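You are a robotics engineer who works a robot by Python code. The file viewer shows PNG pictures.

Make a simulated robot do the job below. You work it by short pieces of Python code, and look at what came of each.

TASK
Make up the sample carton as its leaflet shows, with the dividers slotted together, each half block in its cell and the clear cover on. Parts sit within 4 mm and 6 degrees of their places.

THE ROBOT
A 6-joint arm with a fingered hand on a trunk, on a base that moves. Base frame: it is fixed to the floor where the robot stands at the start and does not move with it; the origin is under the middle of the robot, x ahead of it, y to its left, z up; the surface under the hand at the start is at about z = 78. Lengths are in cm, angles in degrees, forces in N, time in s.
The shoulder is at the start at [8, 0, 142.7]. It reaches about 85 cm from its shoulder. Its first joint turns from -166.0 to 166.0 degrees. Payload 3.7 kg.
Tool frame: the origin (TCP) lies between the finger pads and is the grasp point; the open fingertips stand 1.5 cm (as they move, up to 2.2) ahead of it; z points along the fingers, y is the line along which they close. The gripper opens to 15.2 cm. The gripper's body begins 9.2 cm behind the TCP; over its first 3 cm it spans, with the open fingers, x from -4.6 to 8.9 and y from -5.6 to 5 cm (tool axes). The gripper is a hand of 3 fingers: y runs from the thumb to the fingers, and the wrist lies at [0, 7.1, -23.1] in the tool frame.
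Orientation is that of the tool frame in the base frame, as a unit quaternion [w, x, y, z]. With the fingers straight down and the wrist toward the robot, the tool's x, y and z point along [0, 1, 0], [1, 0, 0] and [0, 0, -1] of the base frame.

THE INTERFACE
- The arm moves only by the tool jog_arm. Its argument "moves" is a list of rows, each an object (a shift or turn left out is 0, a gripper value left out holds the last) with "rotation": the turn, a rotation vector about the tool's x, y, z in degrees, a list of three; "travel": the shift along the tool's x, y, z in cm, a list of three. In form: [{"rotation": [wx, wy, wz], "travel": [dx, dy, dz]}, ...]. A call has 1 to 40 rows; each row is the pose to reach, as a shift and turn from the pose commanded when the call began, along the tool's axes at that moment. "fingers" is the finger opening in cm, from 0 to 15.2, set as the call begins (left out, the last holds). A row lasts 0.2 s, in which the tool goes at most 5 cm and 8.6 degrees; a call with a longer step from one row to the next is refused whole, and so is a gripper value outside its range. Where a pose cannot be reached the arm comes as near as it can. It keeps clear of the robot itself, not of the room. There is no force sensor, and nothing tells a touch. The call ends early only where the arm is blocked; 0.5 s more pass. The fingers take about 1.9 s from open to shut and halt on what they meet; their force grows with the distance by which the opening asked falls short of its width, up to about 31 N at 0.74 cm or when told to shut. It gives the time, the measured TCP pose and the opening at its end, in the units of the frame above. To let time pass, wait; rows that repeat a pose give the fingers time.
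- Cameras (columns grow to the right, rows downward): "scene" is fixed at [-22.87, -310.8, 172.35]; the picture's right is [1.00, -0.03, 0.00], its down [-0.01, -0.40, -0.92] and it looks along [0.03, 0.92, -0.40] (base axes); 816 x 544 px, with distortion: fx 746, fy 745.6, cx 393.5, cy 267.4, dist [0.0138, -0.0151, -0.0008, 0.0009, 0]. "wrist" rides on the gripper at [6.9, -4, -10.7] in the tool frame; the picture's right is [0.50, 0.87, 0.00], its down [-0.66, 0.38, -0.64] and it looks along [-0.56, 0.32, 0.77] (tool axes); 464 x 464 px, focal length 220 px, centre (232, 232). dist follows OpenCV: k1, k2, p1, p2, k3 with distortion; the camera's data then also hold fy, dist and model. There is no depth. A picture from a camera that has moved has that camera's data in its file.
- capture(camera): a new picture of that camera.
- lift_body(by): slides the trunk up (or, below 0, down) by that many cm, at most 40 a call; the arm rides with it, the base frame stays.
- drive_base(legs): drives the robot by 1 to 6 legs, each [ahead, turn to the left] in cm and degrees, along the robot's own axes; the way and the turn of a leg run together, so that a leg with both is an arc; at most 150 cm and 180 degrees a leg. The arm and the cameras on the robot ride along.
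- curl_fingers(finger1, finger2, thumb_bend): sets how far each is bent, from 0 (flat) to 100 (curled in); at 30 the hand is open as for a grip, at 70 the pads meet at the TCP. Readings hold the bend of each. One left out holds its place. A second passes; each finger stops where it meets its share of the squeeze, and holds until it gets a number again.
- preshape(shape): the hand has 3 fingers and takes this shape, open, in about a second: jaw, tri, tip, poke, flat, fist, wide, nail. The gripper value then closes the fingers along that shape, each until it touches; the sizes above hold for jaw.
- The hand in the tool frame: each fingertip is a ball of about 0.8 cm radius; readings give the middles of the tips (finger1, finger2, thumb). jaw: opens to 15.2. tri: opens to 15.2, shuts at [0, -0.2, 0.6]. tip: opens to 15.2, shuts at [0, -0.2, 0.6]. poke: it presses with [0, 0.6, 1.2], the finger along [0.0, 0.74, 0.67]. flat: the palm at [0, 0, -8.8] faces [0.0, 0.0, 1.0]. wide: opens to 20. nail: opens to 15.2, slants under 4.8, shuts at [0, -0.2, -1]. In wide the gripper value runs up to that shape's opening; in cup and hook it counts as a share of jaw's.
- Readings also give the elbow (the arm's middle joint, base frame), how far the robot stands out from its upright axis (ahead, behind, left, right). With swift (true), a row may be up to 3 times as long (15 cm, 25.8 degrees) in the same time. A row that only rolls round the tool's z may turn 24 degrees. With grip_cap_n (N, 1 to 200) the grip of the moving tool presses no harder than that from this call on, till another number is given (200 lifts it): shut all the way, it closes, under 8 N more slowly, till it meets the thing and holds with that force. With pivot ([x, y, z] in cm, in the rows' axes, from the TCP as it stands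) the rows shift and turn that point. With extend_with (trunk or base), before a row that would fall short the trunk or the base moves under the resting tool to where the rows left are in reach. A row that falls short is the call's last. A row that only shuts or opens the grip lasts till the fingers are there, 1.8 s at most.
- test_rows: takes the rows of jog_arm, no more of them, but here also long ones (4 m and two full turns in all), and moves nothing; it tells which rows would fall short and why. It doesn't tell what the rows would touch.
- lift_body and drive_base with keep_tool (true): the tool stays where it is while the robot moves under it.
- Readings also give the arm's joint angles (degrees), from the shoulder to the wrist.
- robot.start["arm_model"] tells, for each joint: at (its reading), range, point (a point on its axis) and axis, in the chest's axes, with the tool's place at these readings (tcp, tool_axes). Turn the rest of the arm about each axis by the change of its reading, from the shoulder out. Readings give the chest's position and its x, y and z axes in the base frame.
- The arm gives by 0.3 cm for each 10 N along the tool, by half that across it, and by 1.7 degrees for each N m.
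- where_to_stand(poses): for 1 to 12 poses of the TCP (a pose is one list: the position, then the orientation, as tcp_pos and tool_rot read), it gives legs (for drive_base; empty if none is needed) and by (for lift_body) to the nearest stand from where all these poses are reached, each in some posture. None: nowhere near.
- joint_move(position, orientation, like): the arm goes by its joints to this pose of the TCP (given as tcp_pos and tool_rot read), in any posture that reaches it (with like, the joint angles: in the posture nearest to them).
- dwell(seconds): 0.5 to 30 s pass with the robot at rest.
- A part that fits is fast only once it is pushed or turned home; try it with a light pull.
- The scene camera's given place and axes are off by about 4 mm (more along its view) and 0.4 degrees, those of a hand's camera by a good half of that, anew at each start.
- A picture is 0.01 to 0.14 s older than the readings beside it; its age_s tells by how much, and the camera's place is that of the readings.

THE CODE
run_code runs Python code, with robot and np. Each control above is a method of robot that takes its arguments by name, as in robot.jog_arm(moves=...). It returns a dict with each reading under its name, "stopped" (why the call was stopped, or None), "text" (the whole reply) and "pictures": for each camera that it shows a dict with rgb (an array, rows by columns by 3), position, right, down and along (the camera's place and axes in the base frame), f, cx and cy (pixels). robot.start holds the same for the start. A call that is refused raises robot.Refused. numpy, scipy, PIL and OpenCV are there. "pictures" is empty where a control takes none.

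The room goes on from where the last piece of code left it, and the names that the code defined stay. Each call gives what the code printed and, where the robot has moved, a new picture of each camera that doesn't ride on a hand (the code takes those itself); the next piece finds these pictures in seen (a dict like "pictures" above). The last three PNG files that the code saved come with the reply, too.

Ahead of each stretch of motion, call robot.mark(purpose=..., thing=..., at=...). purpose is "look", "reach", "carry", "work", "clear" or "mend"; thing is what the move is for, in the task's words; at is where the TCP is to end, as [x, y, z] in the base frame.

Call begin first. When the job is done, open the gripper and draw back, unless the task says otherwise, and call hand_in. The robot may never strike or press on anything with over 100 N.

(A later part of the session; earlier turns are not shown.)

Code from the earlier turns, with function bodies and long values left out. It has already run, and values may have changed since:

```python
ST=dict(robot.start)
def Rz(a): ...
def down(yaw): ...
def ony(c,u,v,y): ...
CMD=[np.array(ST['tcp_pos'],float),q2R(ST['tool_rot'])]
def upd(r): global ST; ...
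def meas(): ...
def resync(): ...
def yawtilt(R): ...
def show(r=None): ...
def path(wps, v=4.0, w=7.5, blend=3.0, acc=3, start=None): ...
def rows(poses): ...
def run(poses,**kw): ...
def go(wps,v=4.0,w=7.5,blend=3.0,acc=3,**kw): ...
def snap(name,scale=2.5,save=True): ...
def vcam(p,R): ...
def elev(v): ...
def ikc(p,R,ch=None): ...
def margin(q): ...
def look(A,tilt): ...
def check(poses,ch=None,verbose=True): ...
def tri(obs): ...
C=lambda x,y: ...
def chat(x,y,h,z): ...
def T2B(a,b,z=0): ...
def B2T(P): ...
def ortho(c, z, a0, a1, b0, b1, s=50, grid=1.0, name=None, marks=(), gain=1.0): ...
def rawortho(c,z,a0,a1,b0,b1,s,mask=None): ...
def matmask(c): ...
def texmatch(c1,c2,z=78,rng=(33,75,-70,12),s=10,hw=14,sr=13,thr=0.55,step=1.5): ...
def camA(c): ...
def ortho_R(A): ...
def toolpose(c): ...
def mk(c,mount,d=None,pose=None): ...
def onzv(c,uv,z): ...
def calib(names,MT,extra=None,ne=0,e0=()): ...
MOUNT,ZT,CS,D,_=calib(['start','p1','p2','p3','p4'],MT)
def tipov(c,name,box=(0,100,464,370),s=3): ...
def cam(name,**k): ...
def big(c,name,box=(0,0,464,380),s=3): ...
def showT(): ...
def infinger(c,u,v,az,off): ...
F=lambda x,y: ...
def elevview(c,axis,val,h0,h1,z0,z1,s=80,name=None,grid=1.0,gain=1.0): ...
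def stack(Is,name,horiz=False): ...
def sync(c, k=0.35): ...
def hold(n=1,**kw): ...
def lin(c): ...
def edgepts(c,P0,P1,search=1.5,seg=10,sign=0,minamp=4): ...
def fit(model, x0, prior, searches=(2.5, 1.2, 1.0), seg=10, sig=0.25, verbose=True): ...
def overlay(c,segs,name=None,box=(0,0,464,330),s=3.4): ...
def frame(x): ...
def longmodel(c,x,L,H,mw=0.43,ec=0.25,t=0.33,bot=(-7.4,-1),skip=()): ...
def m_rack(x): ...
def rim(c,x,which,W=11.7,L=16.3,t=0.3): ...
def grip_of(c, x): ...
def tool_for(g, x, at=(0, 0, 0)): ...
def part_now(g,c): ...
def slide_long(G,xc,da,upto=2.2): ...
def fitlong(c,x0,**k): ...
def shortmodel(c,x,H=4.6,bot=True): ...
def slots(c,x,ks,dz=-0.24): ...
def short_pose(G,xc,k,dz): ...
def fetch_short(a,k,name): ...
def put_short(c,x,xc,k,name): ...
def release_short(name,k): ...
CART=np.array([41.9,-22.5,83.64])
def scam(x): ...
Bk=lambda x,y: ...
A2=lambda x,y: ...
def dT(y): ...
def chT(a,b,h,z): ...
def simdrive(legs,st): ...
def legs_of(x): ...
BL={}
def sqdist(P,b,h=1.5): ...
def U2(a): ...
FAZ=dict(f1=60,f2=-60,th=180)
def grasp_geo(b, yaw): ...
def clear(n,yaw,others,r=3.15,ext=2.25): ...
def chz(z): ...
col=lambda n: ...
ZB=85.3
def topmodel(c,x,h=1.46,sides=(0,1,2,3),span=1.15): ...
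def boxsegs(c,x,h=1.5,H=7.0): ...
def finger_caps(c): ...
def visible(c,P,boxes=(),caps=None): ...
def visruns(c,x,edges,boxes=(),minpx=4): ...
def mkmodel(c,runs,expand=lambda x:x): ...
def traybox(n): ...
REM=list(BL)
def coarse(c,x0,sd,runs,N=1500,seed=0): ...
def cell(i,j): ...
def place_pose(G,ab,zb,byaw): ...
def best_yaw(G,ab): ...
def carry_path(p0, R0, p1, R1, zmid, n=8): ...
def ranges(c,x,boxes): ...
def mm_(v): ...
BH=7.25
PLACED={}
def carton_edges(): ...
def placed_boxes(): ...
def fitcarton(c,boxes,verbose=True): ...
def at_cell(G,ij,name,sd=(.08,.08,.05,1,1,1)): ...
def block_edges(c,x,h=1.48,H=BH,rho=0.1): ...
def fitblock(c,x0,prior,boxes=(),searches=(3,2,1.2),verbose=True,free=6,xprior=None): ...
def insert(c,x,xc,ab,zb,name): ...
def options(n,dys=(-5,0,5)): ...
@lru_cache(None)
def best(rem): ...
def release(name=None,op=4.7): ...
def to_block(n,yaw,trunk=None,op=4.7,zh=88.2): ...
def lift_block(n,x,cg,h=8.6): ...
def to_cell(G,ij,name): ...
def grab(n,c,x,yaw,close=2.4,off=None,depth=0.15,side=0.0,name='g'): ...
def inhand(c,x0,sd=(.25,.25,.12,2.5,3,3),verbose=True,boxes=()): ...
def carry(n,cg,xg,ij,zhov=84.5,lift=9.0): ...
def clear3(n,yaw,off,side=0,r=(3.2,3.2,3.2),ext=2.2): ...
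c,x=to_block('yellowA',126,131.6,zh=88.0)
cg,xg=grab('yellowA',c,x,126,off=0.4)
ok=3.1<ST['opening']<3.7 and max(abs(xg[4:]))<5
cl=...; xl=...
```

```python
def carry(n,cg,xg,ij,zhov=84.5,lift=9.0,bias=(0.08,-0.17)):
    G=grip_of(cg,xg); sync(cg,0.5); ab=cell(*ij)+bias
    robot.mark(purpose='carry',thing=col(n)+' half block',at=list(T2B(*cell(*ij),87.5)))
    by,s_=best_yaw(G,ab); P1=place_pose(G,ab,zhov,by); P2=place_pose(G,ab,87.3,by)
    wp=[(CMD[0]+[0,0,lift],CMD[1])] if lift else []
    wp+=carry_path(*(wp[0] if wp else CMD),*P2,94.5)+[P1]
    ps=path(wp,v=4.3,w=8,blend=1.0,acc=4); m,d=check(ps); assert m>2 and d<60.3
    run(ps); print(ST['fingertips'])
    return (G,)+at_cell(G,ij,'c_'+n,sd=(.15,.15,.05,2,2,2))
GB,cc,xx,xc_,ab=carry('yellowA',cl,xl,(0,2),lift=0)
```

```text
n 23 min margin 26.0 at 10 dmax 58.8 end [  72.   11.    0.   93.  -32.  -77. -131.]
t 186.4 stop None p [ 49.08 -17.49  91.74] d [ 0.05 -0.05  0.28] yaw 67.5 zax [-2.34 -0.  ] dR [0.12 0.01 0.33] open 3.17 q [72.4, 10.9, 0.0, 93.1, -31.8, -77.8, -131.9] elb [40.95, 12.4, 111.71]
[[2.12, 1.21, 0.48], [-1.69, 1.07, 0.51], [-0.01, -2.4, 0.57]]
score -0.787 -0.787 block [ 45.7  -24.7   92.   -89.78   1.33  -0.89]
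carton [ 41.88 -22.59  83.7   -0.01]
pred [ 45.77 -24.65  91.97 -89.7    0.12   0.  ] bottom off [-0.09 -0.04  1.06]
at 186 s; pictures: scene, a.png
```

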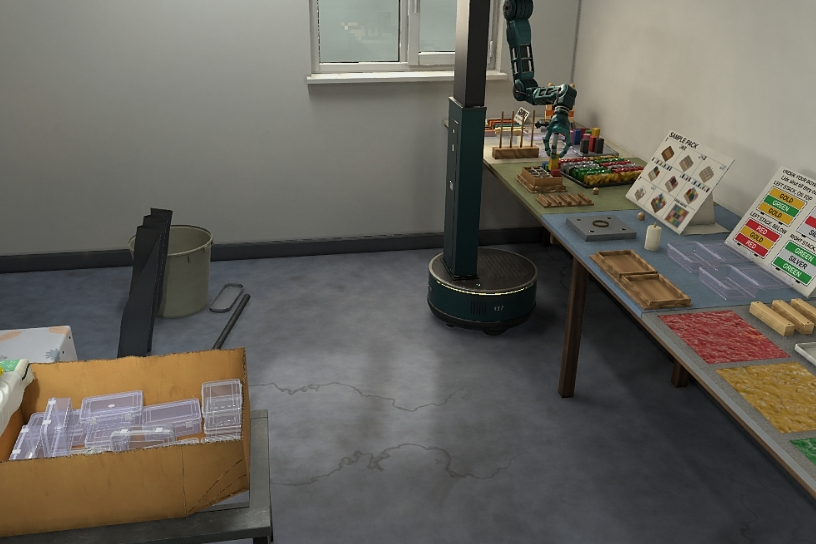

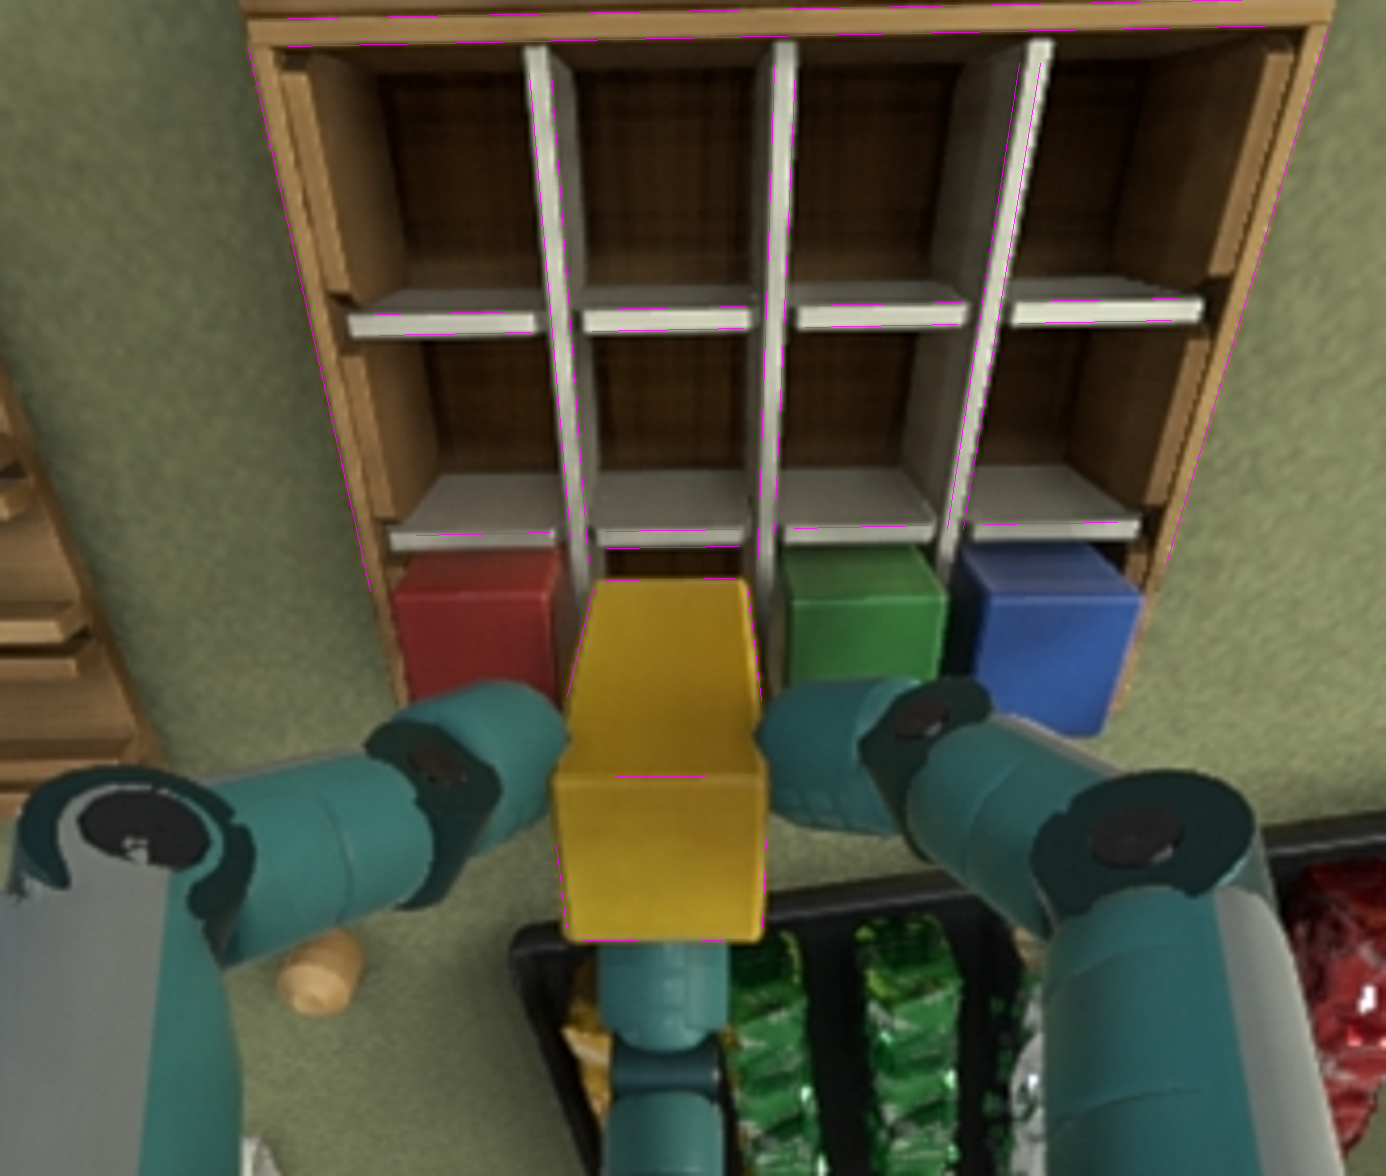

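```python
def insert_high(c,x,xc,ab,name,ztcp=87.6):
    G=grip_of(c,x); zb=80+ztcp-place_pose(G,ab,80,90*round(x[3]/90))[0][2]
    c2=insert(c,x,xc,ab,zb,name); xp=part_now(G,c2)
    dz=meas()[0][2]-CMD[0][2]
    x2,_=fitblock(c2,xp,[.1,.1,.1,2,1,1],placed_boxes()+[(np.r_[CART[:2],83.5,0,0,0],np.array([5.85,8.15]),5.0)],searches=(2.5,1.5),verbose=False)
    print('now',x2,'dz %.2f'%dz)
    return c2,x2,(abs(dz)<0.35 and np.abs(x2[:3]-xp[:3]).max()<0.25)
def cellfit(c,ij,verbose=True):
    x0=np.r_[cell(*ij),86.05,0,0,0]; bx=[b for k,b in zip(PLACED,placed_boxes()) if k!=ij]+[(np.r_[CART[:2],83.5,0,0,0],np.array([5.85,8.15]),5.0)]
    runs=visruns(c,x0,block_edges(c,x0),bx)
    if len(runs)<2: return None,[]
    x,s=coarse(c,x0,(.15,.15,.04,2.5,.1,.1),runs,N=300)
    x,segs=fitblock(c,x,[.3,.3,.1,4,.2,.2],bx,searches=(1.8,1.2),verbose=False)
    if verbose: print(ij,'off',x[:3]-x0[:3],'yaw %.1f'%x[3],'score',float(s[0]))
    return x,segs
def release_look(n,ij):
    robot.mark(purpose='clear',thing='half block',at=list(CMD[0]+[0,0,2]))
    p,R=CMD
    run([(p+[0,0,h],R) for h in (0.02,0.06,0.2,0.7,1.5)],fingers=4.7)
    PLACED[ij]=n; REM.remove(n)
    c=cam('r_'+n); x,segs=cellfit(c,ij); overlay(c,segs,'a.png',box=(70,60,400,300),s=4.2); return c,x
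c2,x2,ok=insert_high(cc,xx,xc_,ab,'i_yellowA')
if ok: cr,xr_=release_look('yellowA',(0,2))
```

```text
t 188.3 stop None p [ 49.14 -17.32  87.72] d [0.15 0.01 0.06] yaw 66.9 zax [-1.22 -1.39] dR [-0.21 -0.06 -0.28] open 3.17 q [72.4, 9.4, 0.0, 86.3, -33.3, -69.7, -126.0] elb [40.5, 13.55, 111.47]
T meas [ 46.   -24.47  87.72] cmd [ 45.85 -24.46  87.66] tips [[44.82, -22.34, 87.22], [47.98, -24.46, 87.16], [44.73, -26.53, 87.22]] bend [62.0, 64.0, 61.0]
pred [ 45.75 -24.57  88.04 -90.29  -0.13  -0.01]
now [ 45.86 -24.55  87.85 -89.92  -0.08   1.72] dz 0.06
t 190.7 stop None p [ 49.2  -17.2   89.15] d [ 0.21  0.13 -0.01] yaw 66.9 zax [-1.33 -1.37] dR [-0.19  0.06 -0.28] open 4.65 q [72.3, 9.3, 0.0, 89.6, -32.7, -72.4, -127.8] elb [40.23, 13.5, 111.39]
(0, 2) off [-0.28 -0.29 -0.01] yaw 0.1 score -0.733
at 191 s; pictures: scene, b.png, a.png
```

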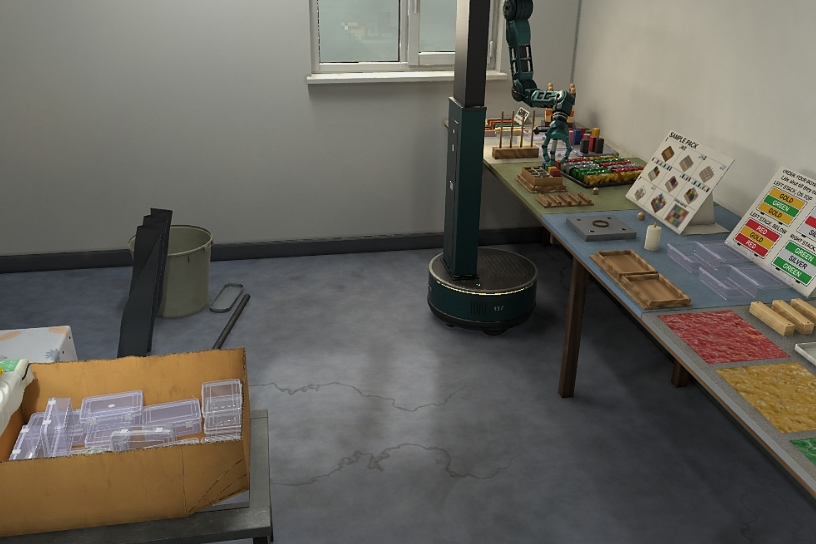

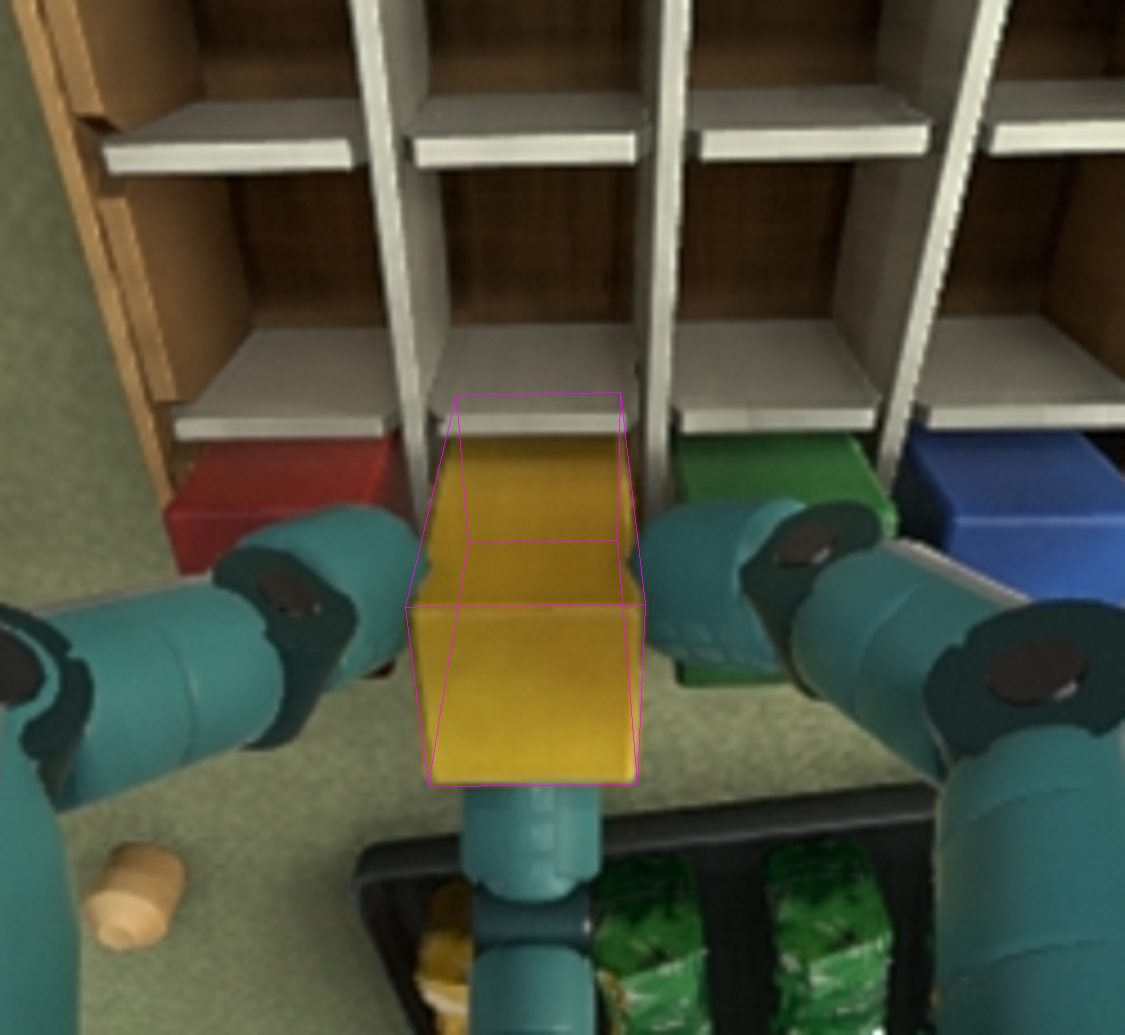

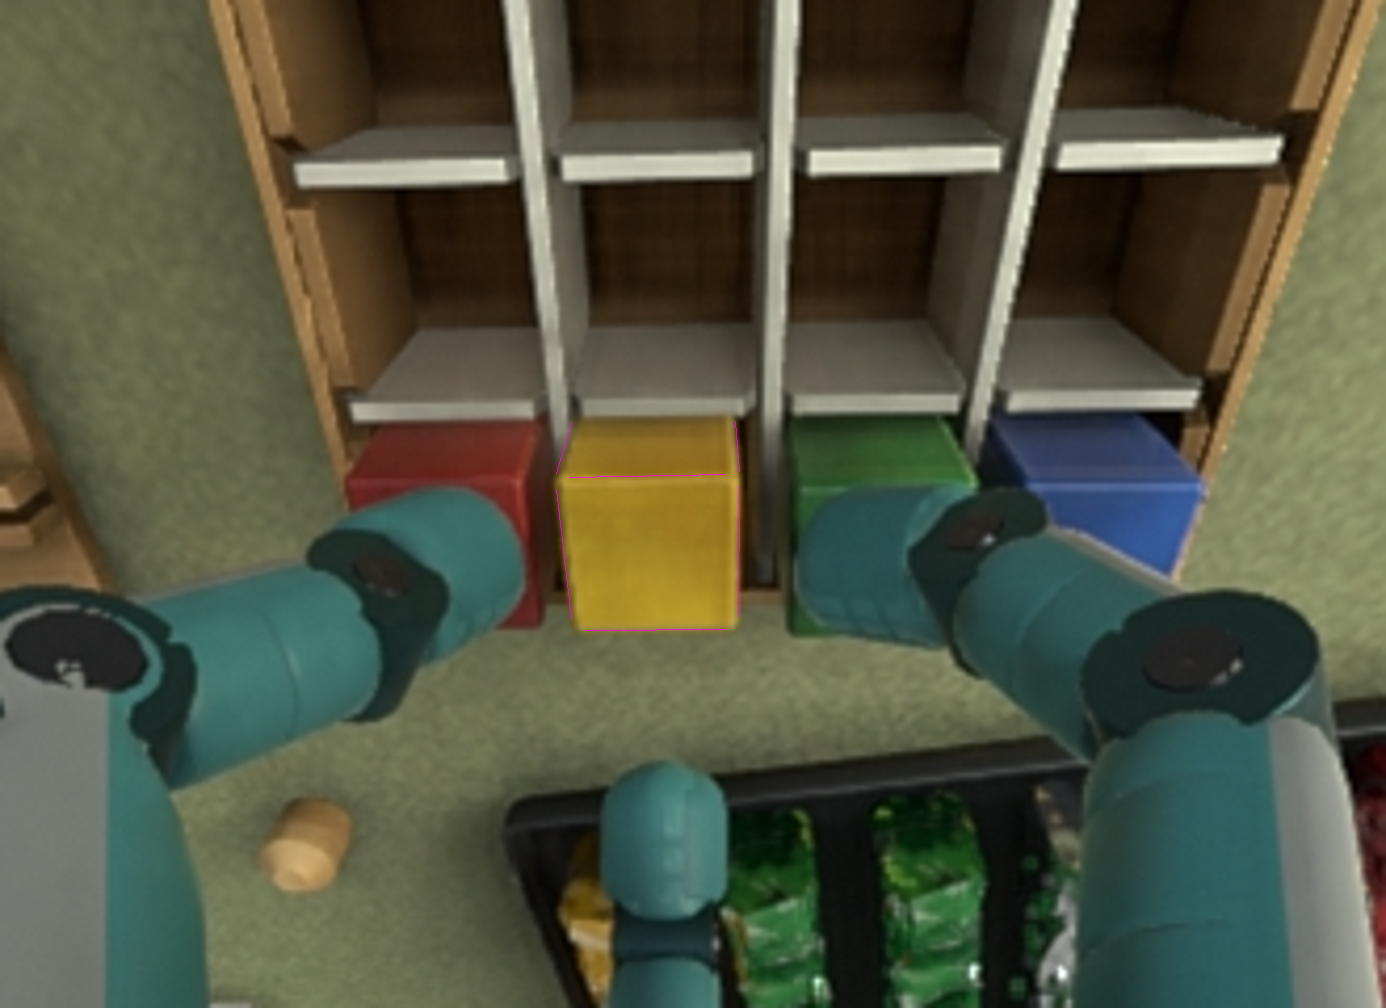

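```python
def cellfit(c,ij,xc=None,verbose=True,extra=()):
    if xc is None: xc=fitcarton(c,extra,verbose)[0]
    ab=xc[:2]+Rz(xc[3])[:2,:2]@(cell(*ij)-CART[:2])
    x0=np.r_[ab,xc[2]+2.41,xc[3],0,0]; bx=[(b[0],1.55,b[2]) for k,b in zip(PLACED,placed_boxes()) if k!=ij]+[(np.r_[CART[:2],83.5,0,0,0],np.array([5.85,8.15]),5.0)]+list(extra)
    runs=visruns(c,x0,block_edges(c,x0),bx)
    if len(runs)<2: return None,[]
    x,s=coarse(c,x0,(.15,.15,.04,2.5,.1,.1),runs,N=300)
    x,segs=fitblock(c,x,[.3,.3,.06,4,.2,.2],bx,searches=(1.8,1.2),verbose=False)
    if verbose: print(ij,'off',x[:3]-x0[:3],'yaw %.1f'%(x[3]-xc[3]),'score',float(s[0]),'nseg',len(segs))
    return x-x0,segs
xc_,s2=fitcarton(cr,[])
S_=[]
for ij in PLACED: S_+=cellfit(cr,ij,xc_)[1]
overlay(cr,S_+s2,'a.png',box=(130,110,380,240),s=6)
xcc,_=fitcarton(cc,[(xx,1.7,BH)])
for ij in [(0,0),(0,1),(0,3)]: cellfit(cc,ij,xcc,extra=[(xx,1.7,BH)])
ortho(cr,xc_[2]+2.41,41,50,-32,-13,s=75,name='b.png',marks=[[(a+u*1.48,b+v_*1.48) for u,v_ in[(1,1),(1,-1),(-1,-1),(-1,1),(1,1)]] for a,b in [cell(0,j)-CART[:2]+xc_[:2] for j in range(4)]])
```

```text
carton [ 41.95 -22.57  83.69  -0.07]
(0, 1) off [-0.09 -0.18 -0.02] yaw 0.5 score -0.638 nseg 6
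(0, 3) off [-0.28  0.08  0.01] yaw -1.8 score -0.507 nseg 6
(0, 0) off [-0.12 -0.47 -0.04] yaw 0.0 score -0.574 nseg 4
(0, 2) off [-0.34 -0.22 -0.04] yaw 0.2 score -0.731 nseg 6
carton [ 41.88 -22.59  83.7   -0.01]
(0, 0) off [-0.11 -0.49 -0.06] yaw -0.6 score -0.614 nseg 5
(0, 1) off [-0.14 -0.23  0.01] yaw 1.5 score -0.6 nseg 5
(0, 3) off [-0.24  0.1  -0.02] yaw -0.3 score -0.49 nseg 5
at 191 s; pictures: a.png, b.png
```

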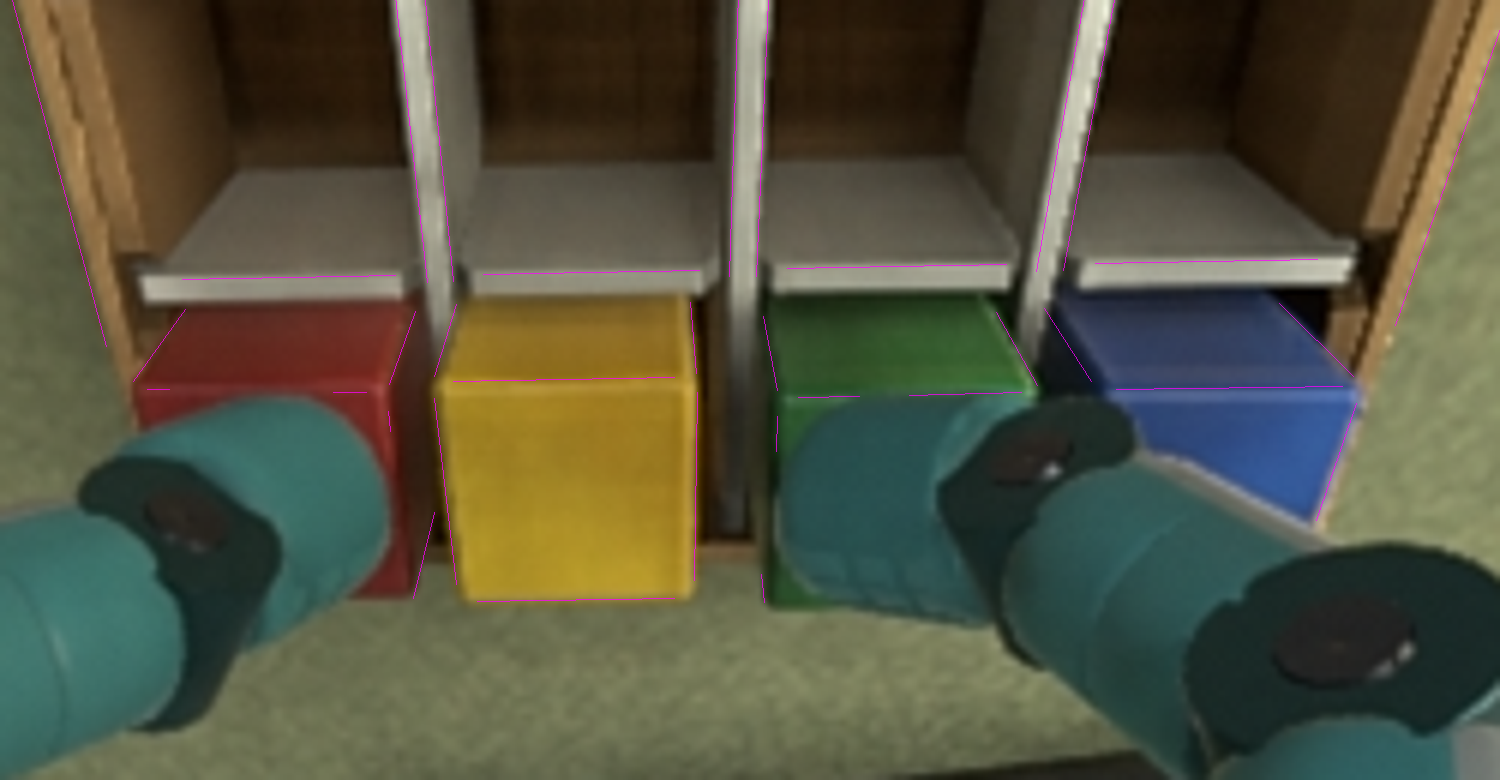

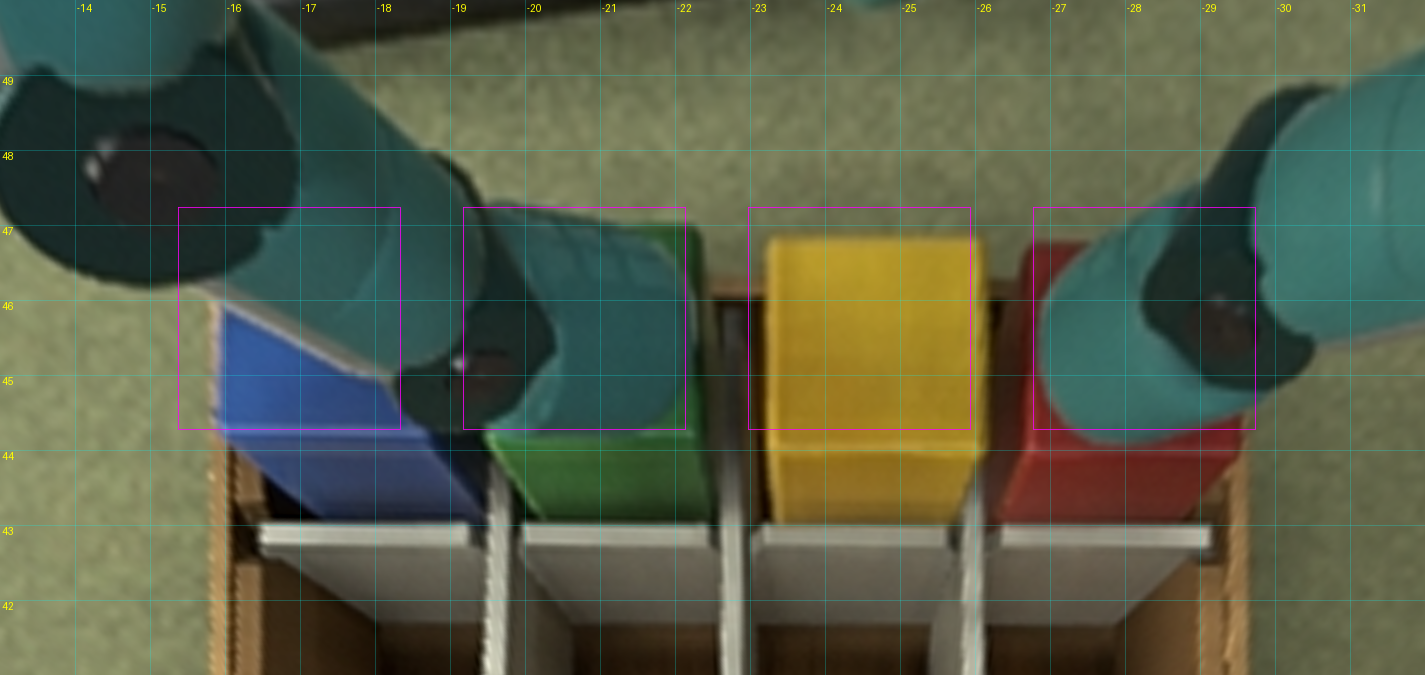

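```python
def tied(name,boxes=()):
    # camera moved so that the carton sits exactly at CART
    c=CS[name]; xc,_=fitcarton(c,boxes,False); Rr=Rz(-xc[3]); o=dict(c)
    mv=lambda p:Rr@(p-T2B(*xc[:3]))+T2B(*CART)
    o.update(position=mv(c['position']),right=Rr@c['right'],down=Rr@c['down'],along=Rr@c['along'],pose=(mv(c['pose'][0]),Rr@c['pose'][1])); return o
def handbox(c): pT=B2T(c['pose'][0]); return (np.r_[pT[:2],pT[2]+.3,0,0,0],1.8,BH)
VW={k:tied(k,[handbox(CS[k])] if k[0]!='r' else []) for k in ('c_redB','i_redB','i_blueA','c_yellowA','i_yellowA','r_yellowA')}
F_=lambda k,x,y,s,b:(VW[k],b[0]+x/s,b[1]+y/s)
print('green far-left top corner',B2T(tri([F_('c_redB',1108,728,4.2,(70,20)),F_('i_blueA',433,820,4.5,(110,70))])[0]),tri([F_('c_redB',1108,728,4.2,(70,20)),F_('i_blueA',433,820,4.5,(110,70))])[1])
o=[F_('i_blueA',295,887,4.5,(110,70)),F_('r_yellowA',793,634,4.2,(70,60)),F_('i_yellowA',678,685,4.5,(110,70))]; print('green far-right',B2T(tri(o)[0]),tri(o)[1])
o=[F_('c_redB',1146,592,4.2,(70,20)),F_('c_yellowA',946,597,4.2,(70,20)),F_('r_yellowA',975,481,4.2,(70,60))]; print('green near-left',B2T(tri(o)[0]),tri(o)[1])
o=[F_('c_redB',986,599,4.2,(70,20)),F_('c_yellowA',790,600,4.2,(70,20)),F_('r_yellowA',797,486,4.2,(70,60))]; print('green near-right',B2T(tri(o)[0]),tri(o)[1])
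print(cell(0,1))
mk_=[[(a+u*1.5,b+v_*1.5) for u,v_ in[(1,1),(1,-1),(-1,-1),(-1,1),(1,1)]] for a,b in [cell(0,j) for j in range(4)]]
stack([ortho(VW[k],85.8,43,48.5,-31,-14,s=70,marks=mk_) for k in ('c_redB','i_blueA','c_yellowA','r_yellowA')],'a.png')
```

```text
green far-left top corner [ 47.04 -19.31  85.73] [[-0.0, -0.2], [0.1, 0.2]]
green far-right [ 47.11 -22.16  85.74] [[0.0, 0.0], [-0.4, 0.2], [0.4, -0.2]]
green near-left [ 44.21 -19.36  85.75] [[-0.1, -0.1], [0.0, -0.1], [0.1, 0.2]]
green near-right [ 44.28 -22.22  85.64] [[0.0, -0.2], [0.1, 0.2], [-0.1, -0.0]]
[ 45.7 -20.6]
at 191 s; pictures: a.png
```

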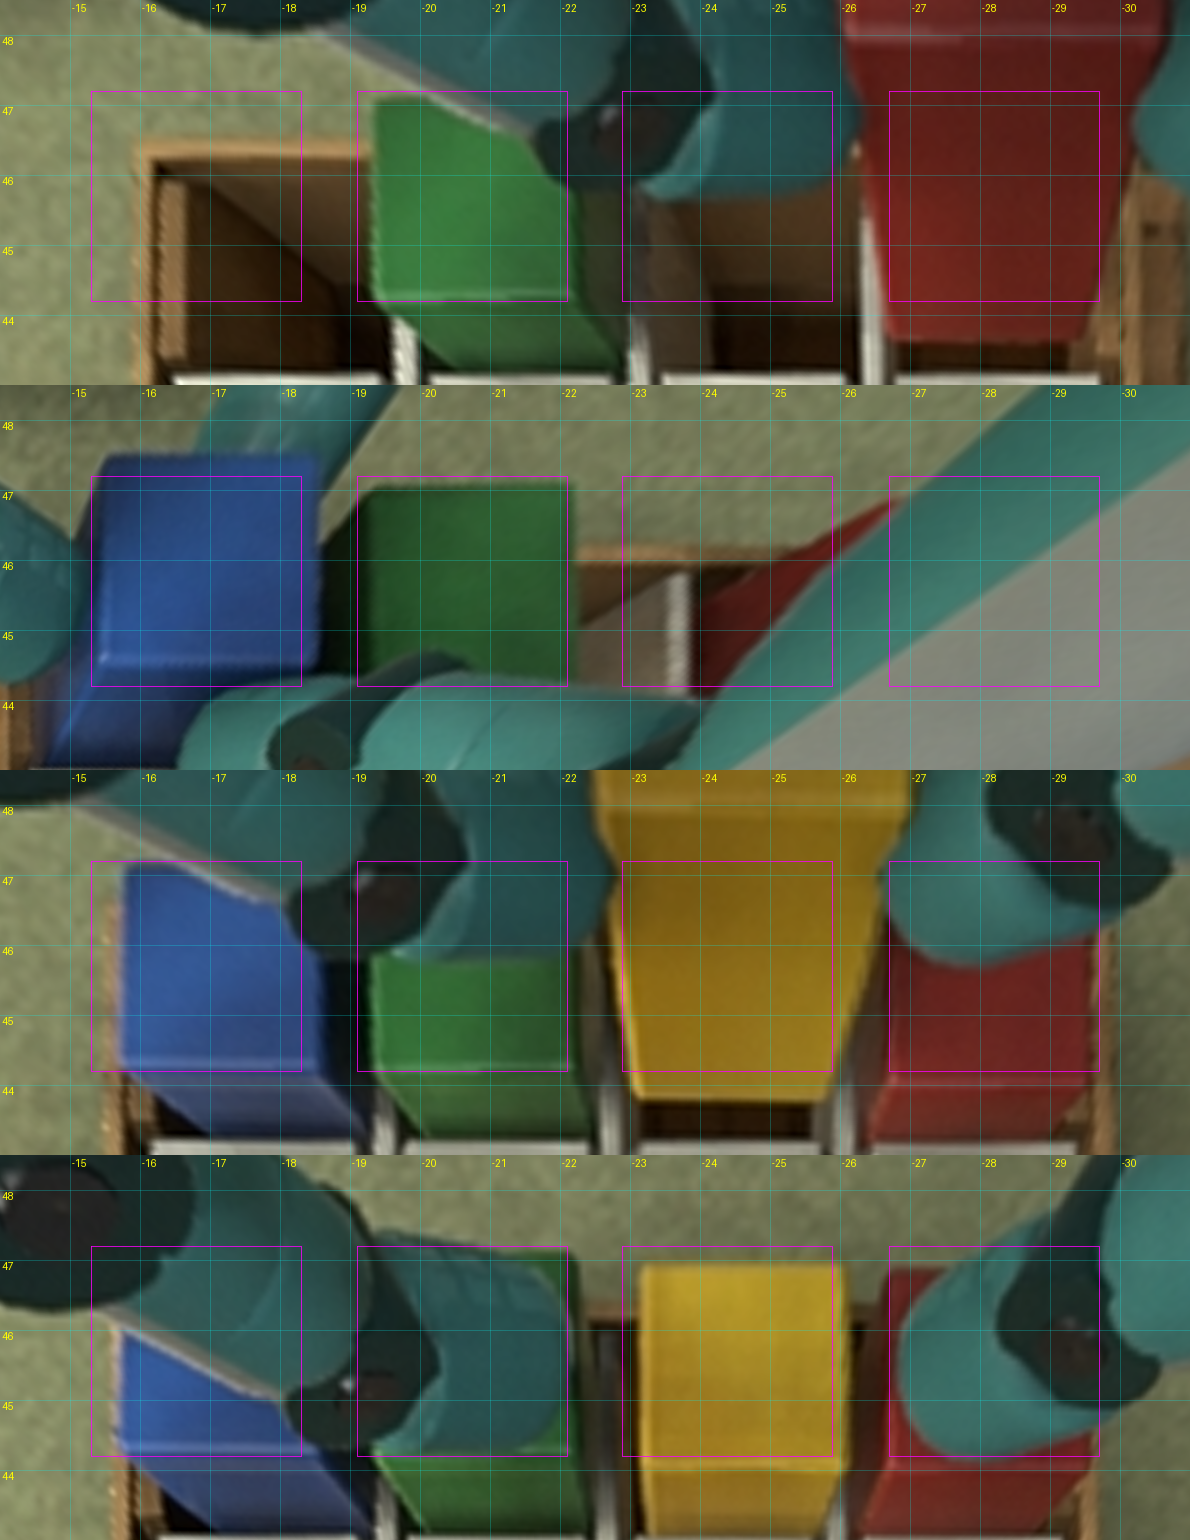

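```python
BH=7.0; BB=(0,0,-BH); block_edges.__defaults__=(1.49,BH,0.12); boxsegs.__defaults__=(1.49,BH); ZP=85.78
def placed_boxes(): return [(np.r_[cell(*ij),ZP,0,0,0],1.75,BH) for ij in PLACED]
def cellfit(c,ij,xc=None,verbose=True,extra=()):
    if xc is None: xc=fitcarton(c,extra,verbose)[0]
    ab=xc[:2]+Rz(xc[3])[:2,:2]@(cell(*ij)-CART[:2])
    x0=np.r_[ab,xc[2]+ZP-83.64,xc[3],0,0]; bx=[(b[0],1.55,b[2]) for k,b in zip(PLACED,placed_boxes()) if k!=ij]+[(np.r_[CART[:2],83.5,0,0,0],np.array([5.85,8.15]),5.0)]+list(extra)
    runs=visruns(c,x0,block_edges(c,x0),bx)
    if len(runs)<2: return None,[]
    x,s=coarse(c,x0,(.15,.15,.03,2.5,.1,.1),runs,N=300)
    x,segs=fitblock(c,x,[.3,.3,.04,4,.2,.2],bx,searches=(1.8,1.2),verbose=False)
    if verbose: print(ij,'off',x[:3]-x0[:3],'yaw %.1f'%(x[3]-xc[3]),'score',float(s[0]),'nseg',len(segs))
    return x-x0,segs
def Adir(f):
    d=B2T(CMD[1]@{'f1':[.866,.5,0],'f2':[-.866,.5,0],'th':[0,-1,0]}[f]); return d[:2]/np.linalg.norm(d[:2])
def insert_high(c,x,xc,ab,name,f,ztcp=87.3):
    G=grip_of(c,x); sync(c,1); byaw=90*round(x[3]/90)+xc[3]; dz=xc[2]-83.64
    zb=80+ztcp-place_pose(G,ab,80,byaw)[0][2]; A=Adir(f)
    go([place_pose(G,ab,83.9+dz,byaw),place_pose(G,ab,82.9+dz,byaw),place_pose(G,ab+0.08*A,zb+dz,byaw)],v=1.0,w=3,blend=0.25)
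    c2=cam(name); xp=part_now(G,c2); e=meas()[0][2]-CMD[0][2]
    x2,_=fitblock(c2,xp,[.1,.1,.1,2,1,1],placed_boxes()+[(np.r_[CART[:2],83.5,0,0,0],np.array([5.85,8.15]),5.0)],searches=(2.5,1.5),verbose=False)
    overlay(c2,boxsegs(c2,xp),'b.png',box=(110,70,360,300),s=4)
    print('pred',xp,'now',x2,'dz %.2f'%e)
    return c2,x2,(abs(e)<0.35 and np.abs(x2[:3]-xp[:3]).max()<0.27)
def release_look(n,ij,f):
    robot.mark(purpose='clear',thing='half block',at=list(CMD[0]+[0,0,2]))
    p,R=CMD; A=T2B(*Adir(f))
    run([(p+[0,0,h]+s*A,R) for h,s in ((0,.06),(0.03,.12),(0.2,.15),(0.7,.15),(1.5,.15))],fingers=4.7)
    PLACED[ij]=n; REM.remove(n)
    c=cam('r_'+n); x,segs=cellfit(c,ij); overlay(c,segs,'a.png',box=(70,60,400,300),s=4.2); return c,x
for ij in PLACED: cellfit(cr,ij,xc_)
sync(cr,0.5)
c,x=to_block('blackB',148.2)
assert np.hypot(*(x[:2]-BL['blackB'][:2]))<0.4
cg,xg=grab('blackB',c,x,148.2)
```

```text
(0, 1) off [ 0.01 -0.11 -0.01] yaw 1.5 score -0.62 nseg 2
(0, 3) off [-0.23  0.05  0.02] yaw -1.2 score -0.583 nseg 5
(0, 0) off [-0.01 -0.35 -0.04] yaw -1.3 score -0.656 nseg 4
(0, 2) off [-0.21 -0.23  0.02] yaw 0.3 score -0.751 nseg 6
n 16 min margin 36.3 at 6 dmax 47.5 end [ -12.    7.    0.   91.  -28.  -69. -133.]
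t 194.3 stop None p [74.48 30.45 88.02] d [-0.06 -0.15 -0.18] yaw 156.8 zax [ 0.03 -0.25] dR [-0.25 -0.03  0.04] open 4.65 q [-11.8, 6.6, 0.0, 91.1, -28.8, -69.3, -132.5] elb [43.48, 23.89, 111.04]
block [78.18 18.95 85.22 -1.52] was [78.27 18.96 -1.83] tcp [78.25 18.9  87.99]
n 5 min margin 39.6 at 0 dmax 49.6 end [ -12.    7.    0.   84.  -30.  -63. -129.]
t 195.6 stop None p [74.43 30.8  85.18] d [-0.02  0.23  0.08] yaw 156.8 zax [ 0.03 -0.25] dR [-0.25 -0.03 -0.18] open 4.65 q [-12.2, 6.7, 0.0, 84.7, -30.4, -64.0, -128.7] elb [43.58, 24.18, 111.01]
t 196.9 stop None p [74.42 30.81 85.2 ] d [-0.03  0.24  0.1 ] yaw 156.8 zax [ 0.13 -0.19] dR [-0.19 -0.13 -0.18] open 3.36 q [-12.2, 6.7, 0.0, 84.8, -30.3, -64.0, -128.7] elb [43.58, 24.18, 111.01]
T meas [78.19 19.34 85.2 ] cmd [78.18 19.1  85.1 ] tips [[76.06, 18.11, 84.64], [78.29, 21.3, 84.84], [80.35, 17.98, 84.59]] bend [62.0, 65.0, 61.0]
[[2.16, 1.17, 0.56], [-1.73, 0.95, 0.35], [0.01, -2.55, 0.62]]
score -0.653 -0.65 block [78.28 19.23 85.23 -4.13  0.68 -1.93]
at 197 s; pictures: scene, b.png, a.png
```

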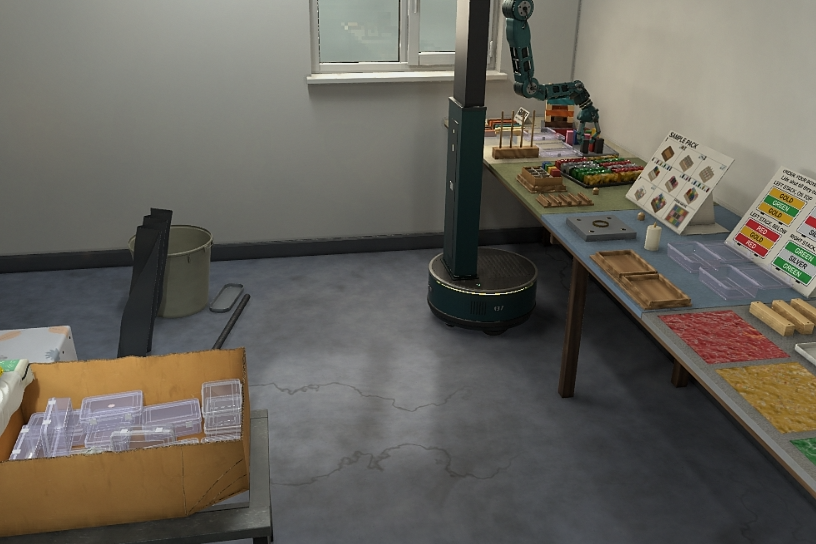

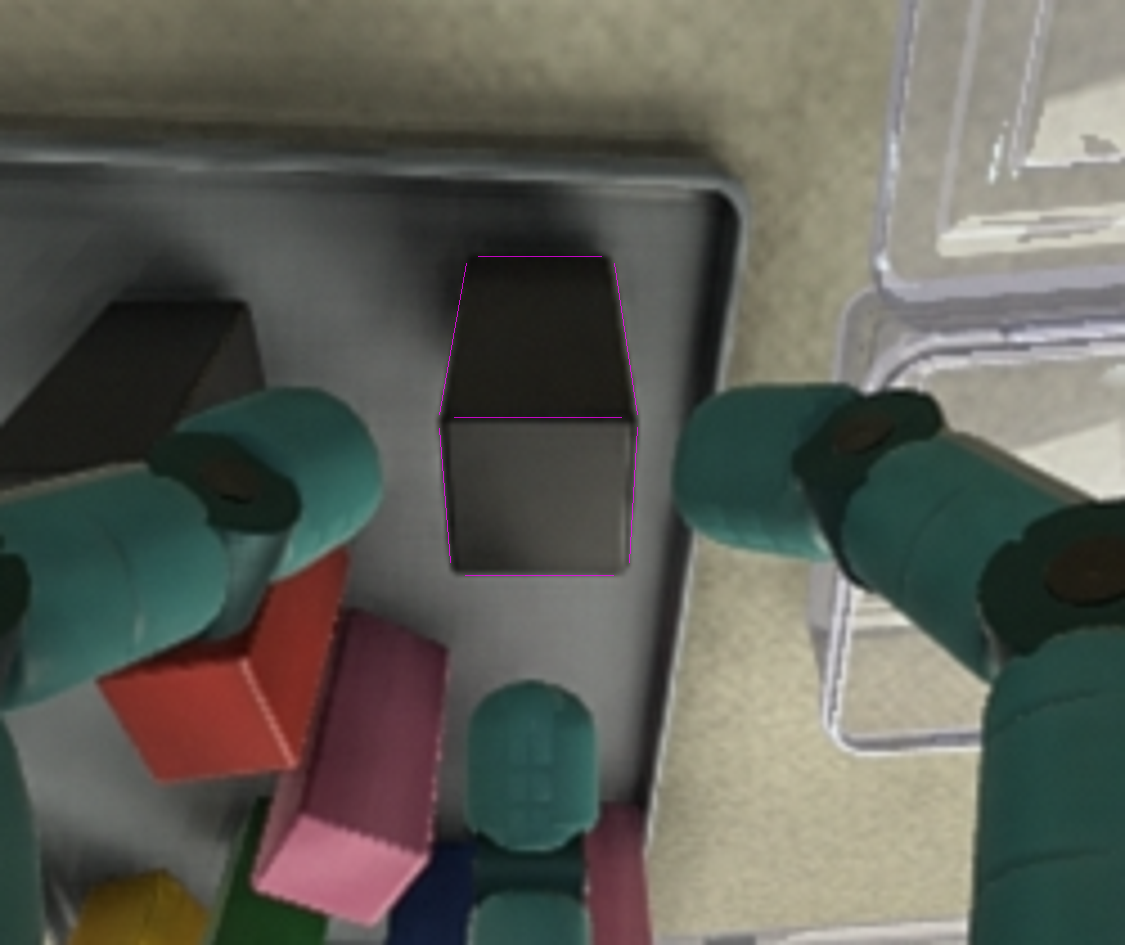

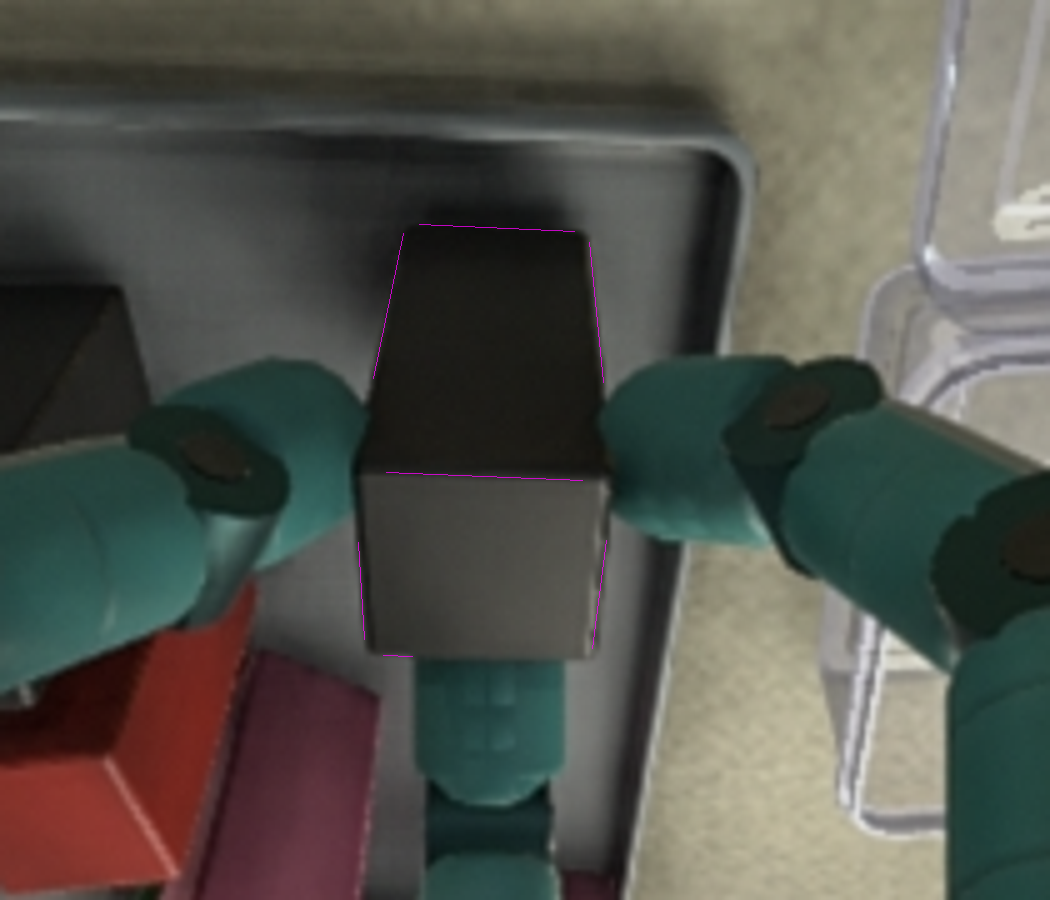

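```python
GB,cc,xx,xc_,ab=carry('blackB',cg,xg,(1,1))
```

```text
n 19 min margin 28.3 at 16 dmax 48.8 end [  80.    1.    0.  105.  -23.  -74. -141.]
t 201.2 stop None p [ 44.64 -14.24  91.37] d [ 0.05 -0.11 -0.12] yaw 70.8 zax [ 2.05 -0.23] dR [ 0.25 -0.22 -0.16] open 3.3 q [80.5, 1.2, 0.0, 105.3, -22.6, -73.7, -141.5] elb [37.92, 17.19, 110.66]
[[2.1, 1.19, 0.59], [-1.73, 0.95, 0.35], [0.01, -2.37, 0.55]]
score -0.711 -0.71 block [ 41.82 -20.88  91.47 -88.68  -0.53   1.13]
carton [ 41.89 -22.64  83.8   -0.15]
pred [ 41.99 -20.91  91.42 -90.17   0.15   0.2 ] bottom off [ 0.07 -0.21  0.67]
at 201 s; pictures: scene, a.png
```

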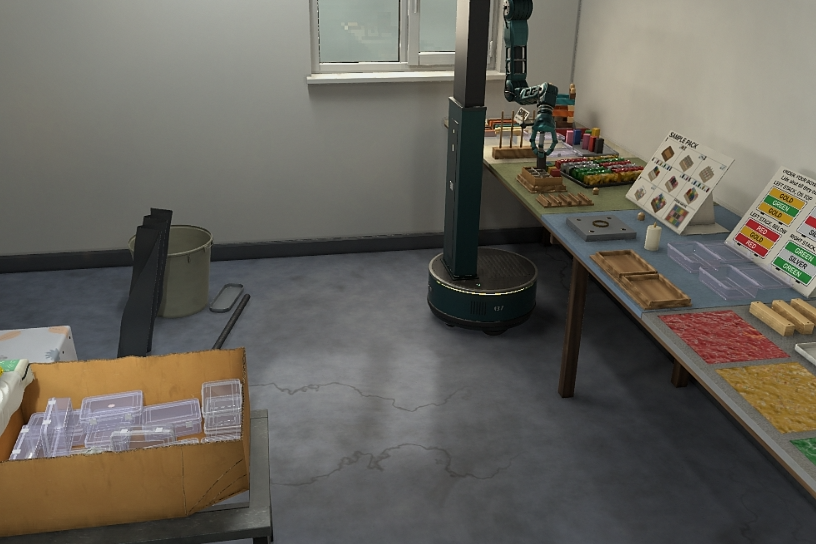

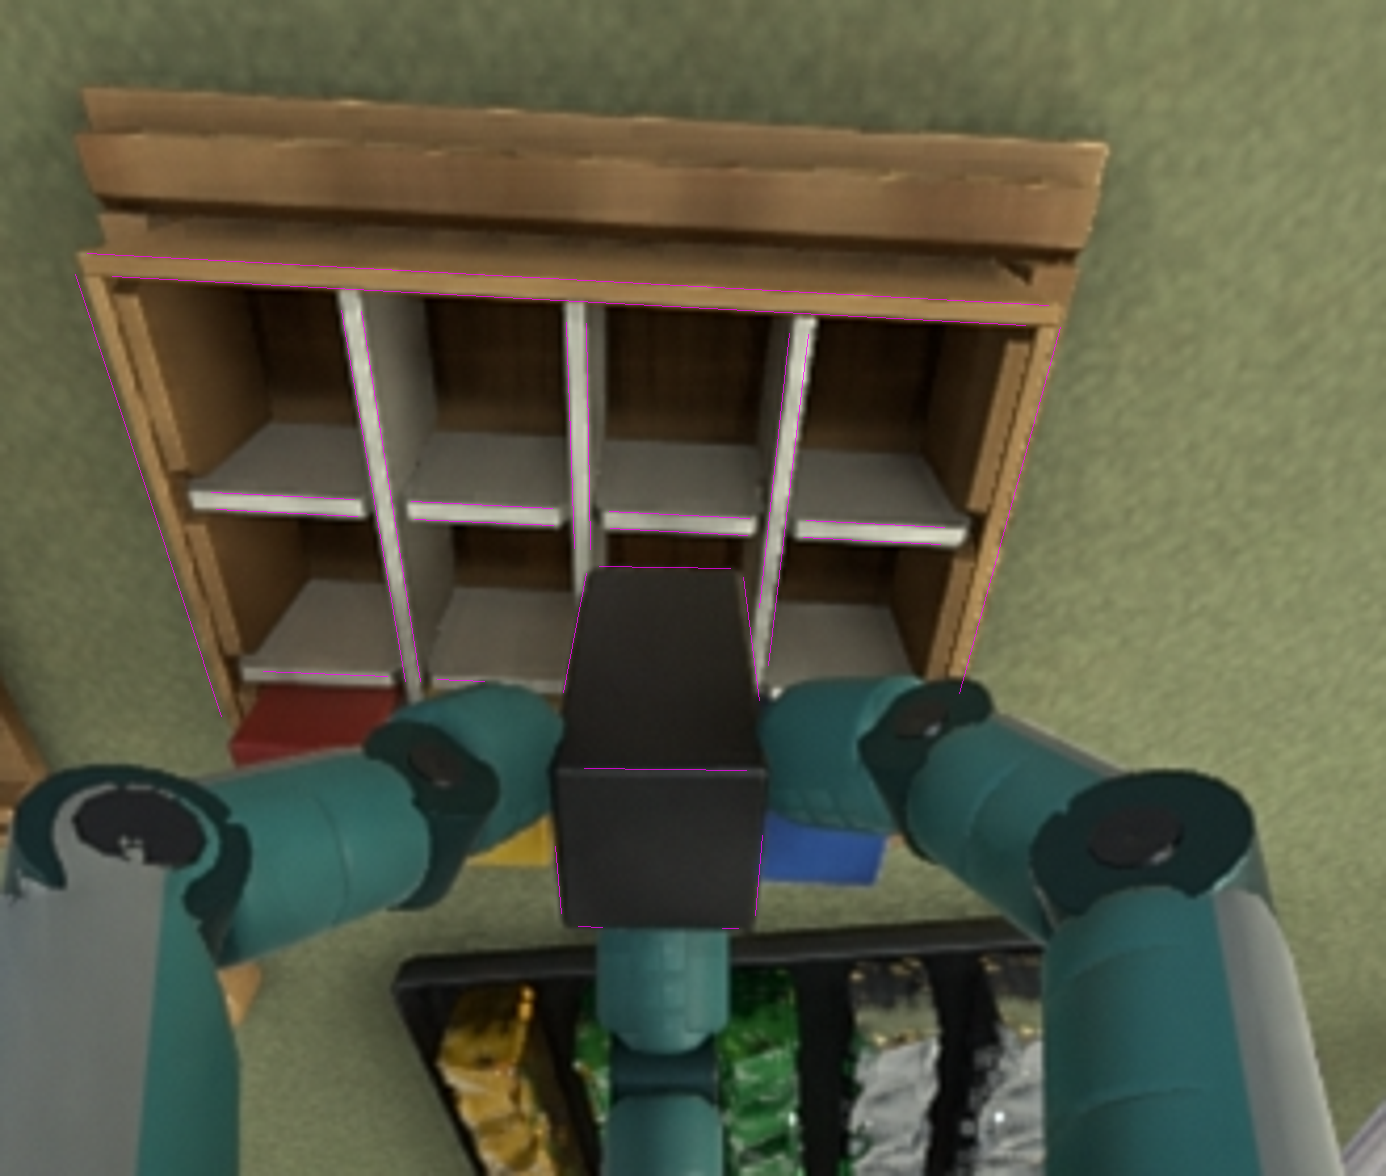

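```python
def fitcarton(c,boxes,verbose=True):
    x0=np.r_[CART,0,0,0]; x0[2]=83.66; runs=visruns(c,x0,carton_edges(),list(boxes)+placed_boxes()); m=mkmodel(c,runs,lambda x:np.r_[x,0,0])
    x=fit(m,x0[:4],[.3,.3,.005,.3],searches=(3,1.5,1.2),verbose=False)
    if verbose: print('carton',x)
    return x,m(x)
xc_,_=fitcarton(cc,[(xx,1.7,BH)]); ab=xc_[:2]+Rz(xc_[3])[:2,:2]@(cell(1,1)-CART[:2])
c2,x2,ok=insert_high(cc,xx,xc_,ab,'i_blackB','f2')
if ok: cr,xr_=release_look('blackB',(1,1),'f2')
```

```text
carton [ 41.92 -22.64  83.67  -0.15]
t 203.1 stop None p [ 44.67 -14.    87.32] d [-0.1   0.11 -0.01] yaw 69.5 zax [ 0.66 -0.24] dR [-0.24  0.15  0.19] open 3.35 q [78.9, 1.0, 0.0, 96.6, -26.6, -67.0, -135.3] elb [37.84, 17.45, 110.43]
pred [ 42.02 -20.7   87.4  -89.9   -0.22  -0.21] now [ 41.75 -20.66  87.74 -89.87  -1.53  -1.77] dz -0.01
at 203 s; pictures: scene, b.png
```

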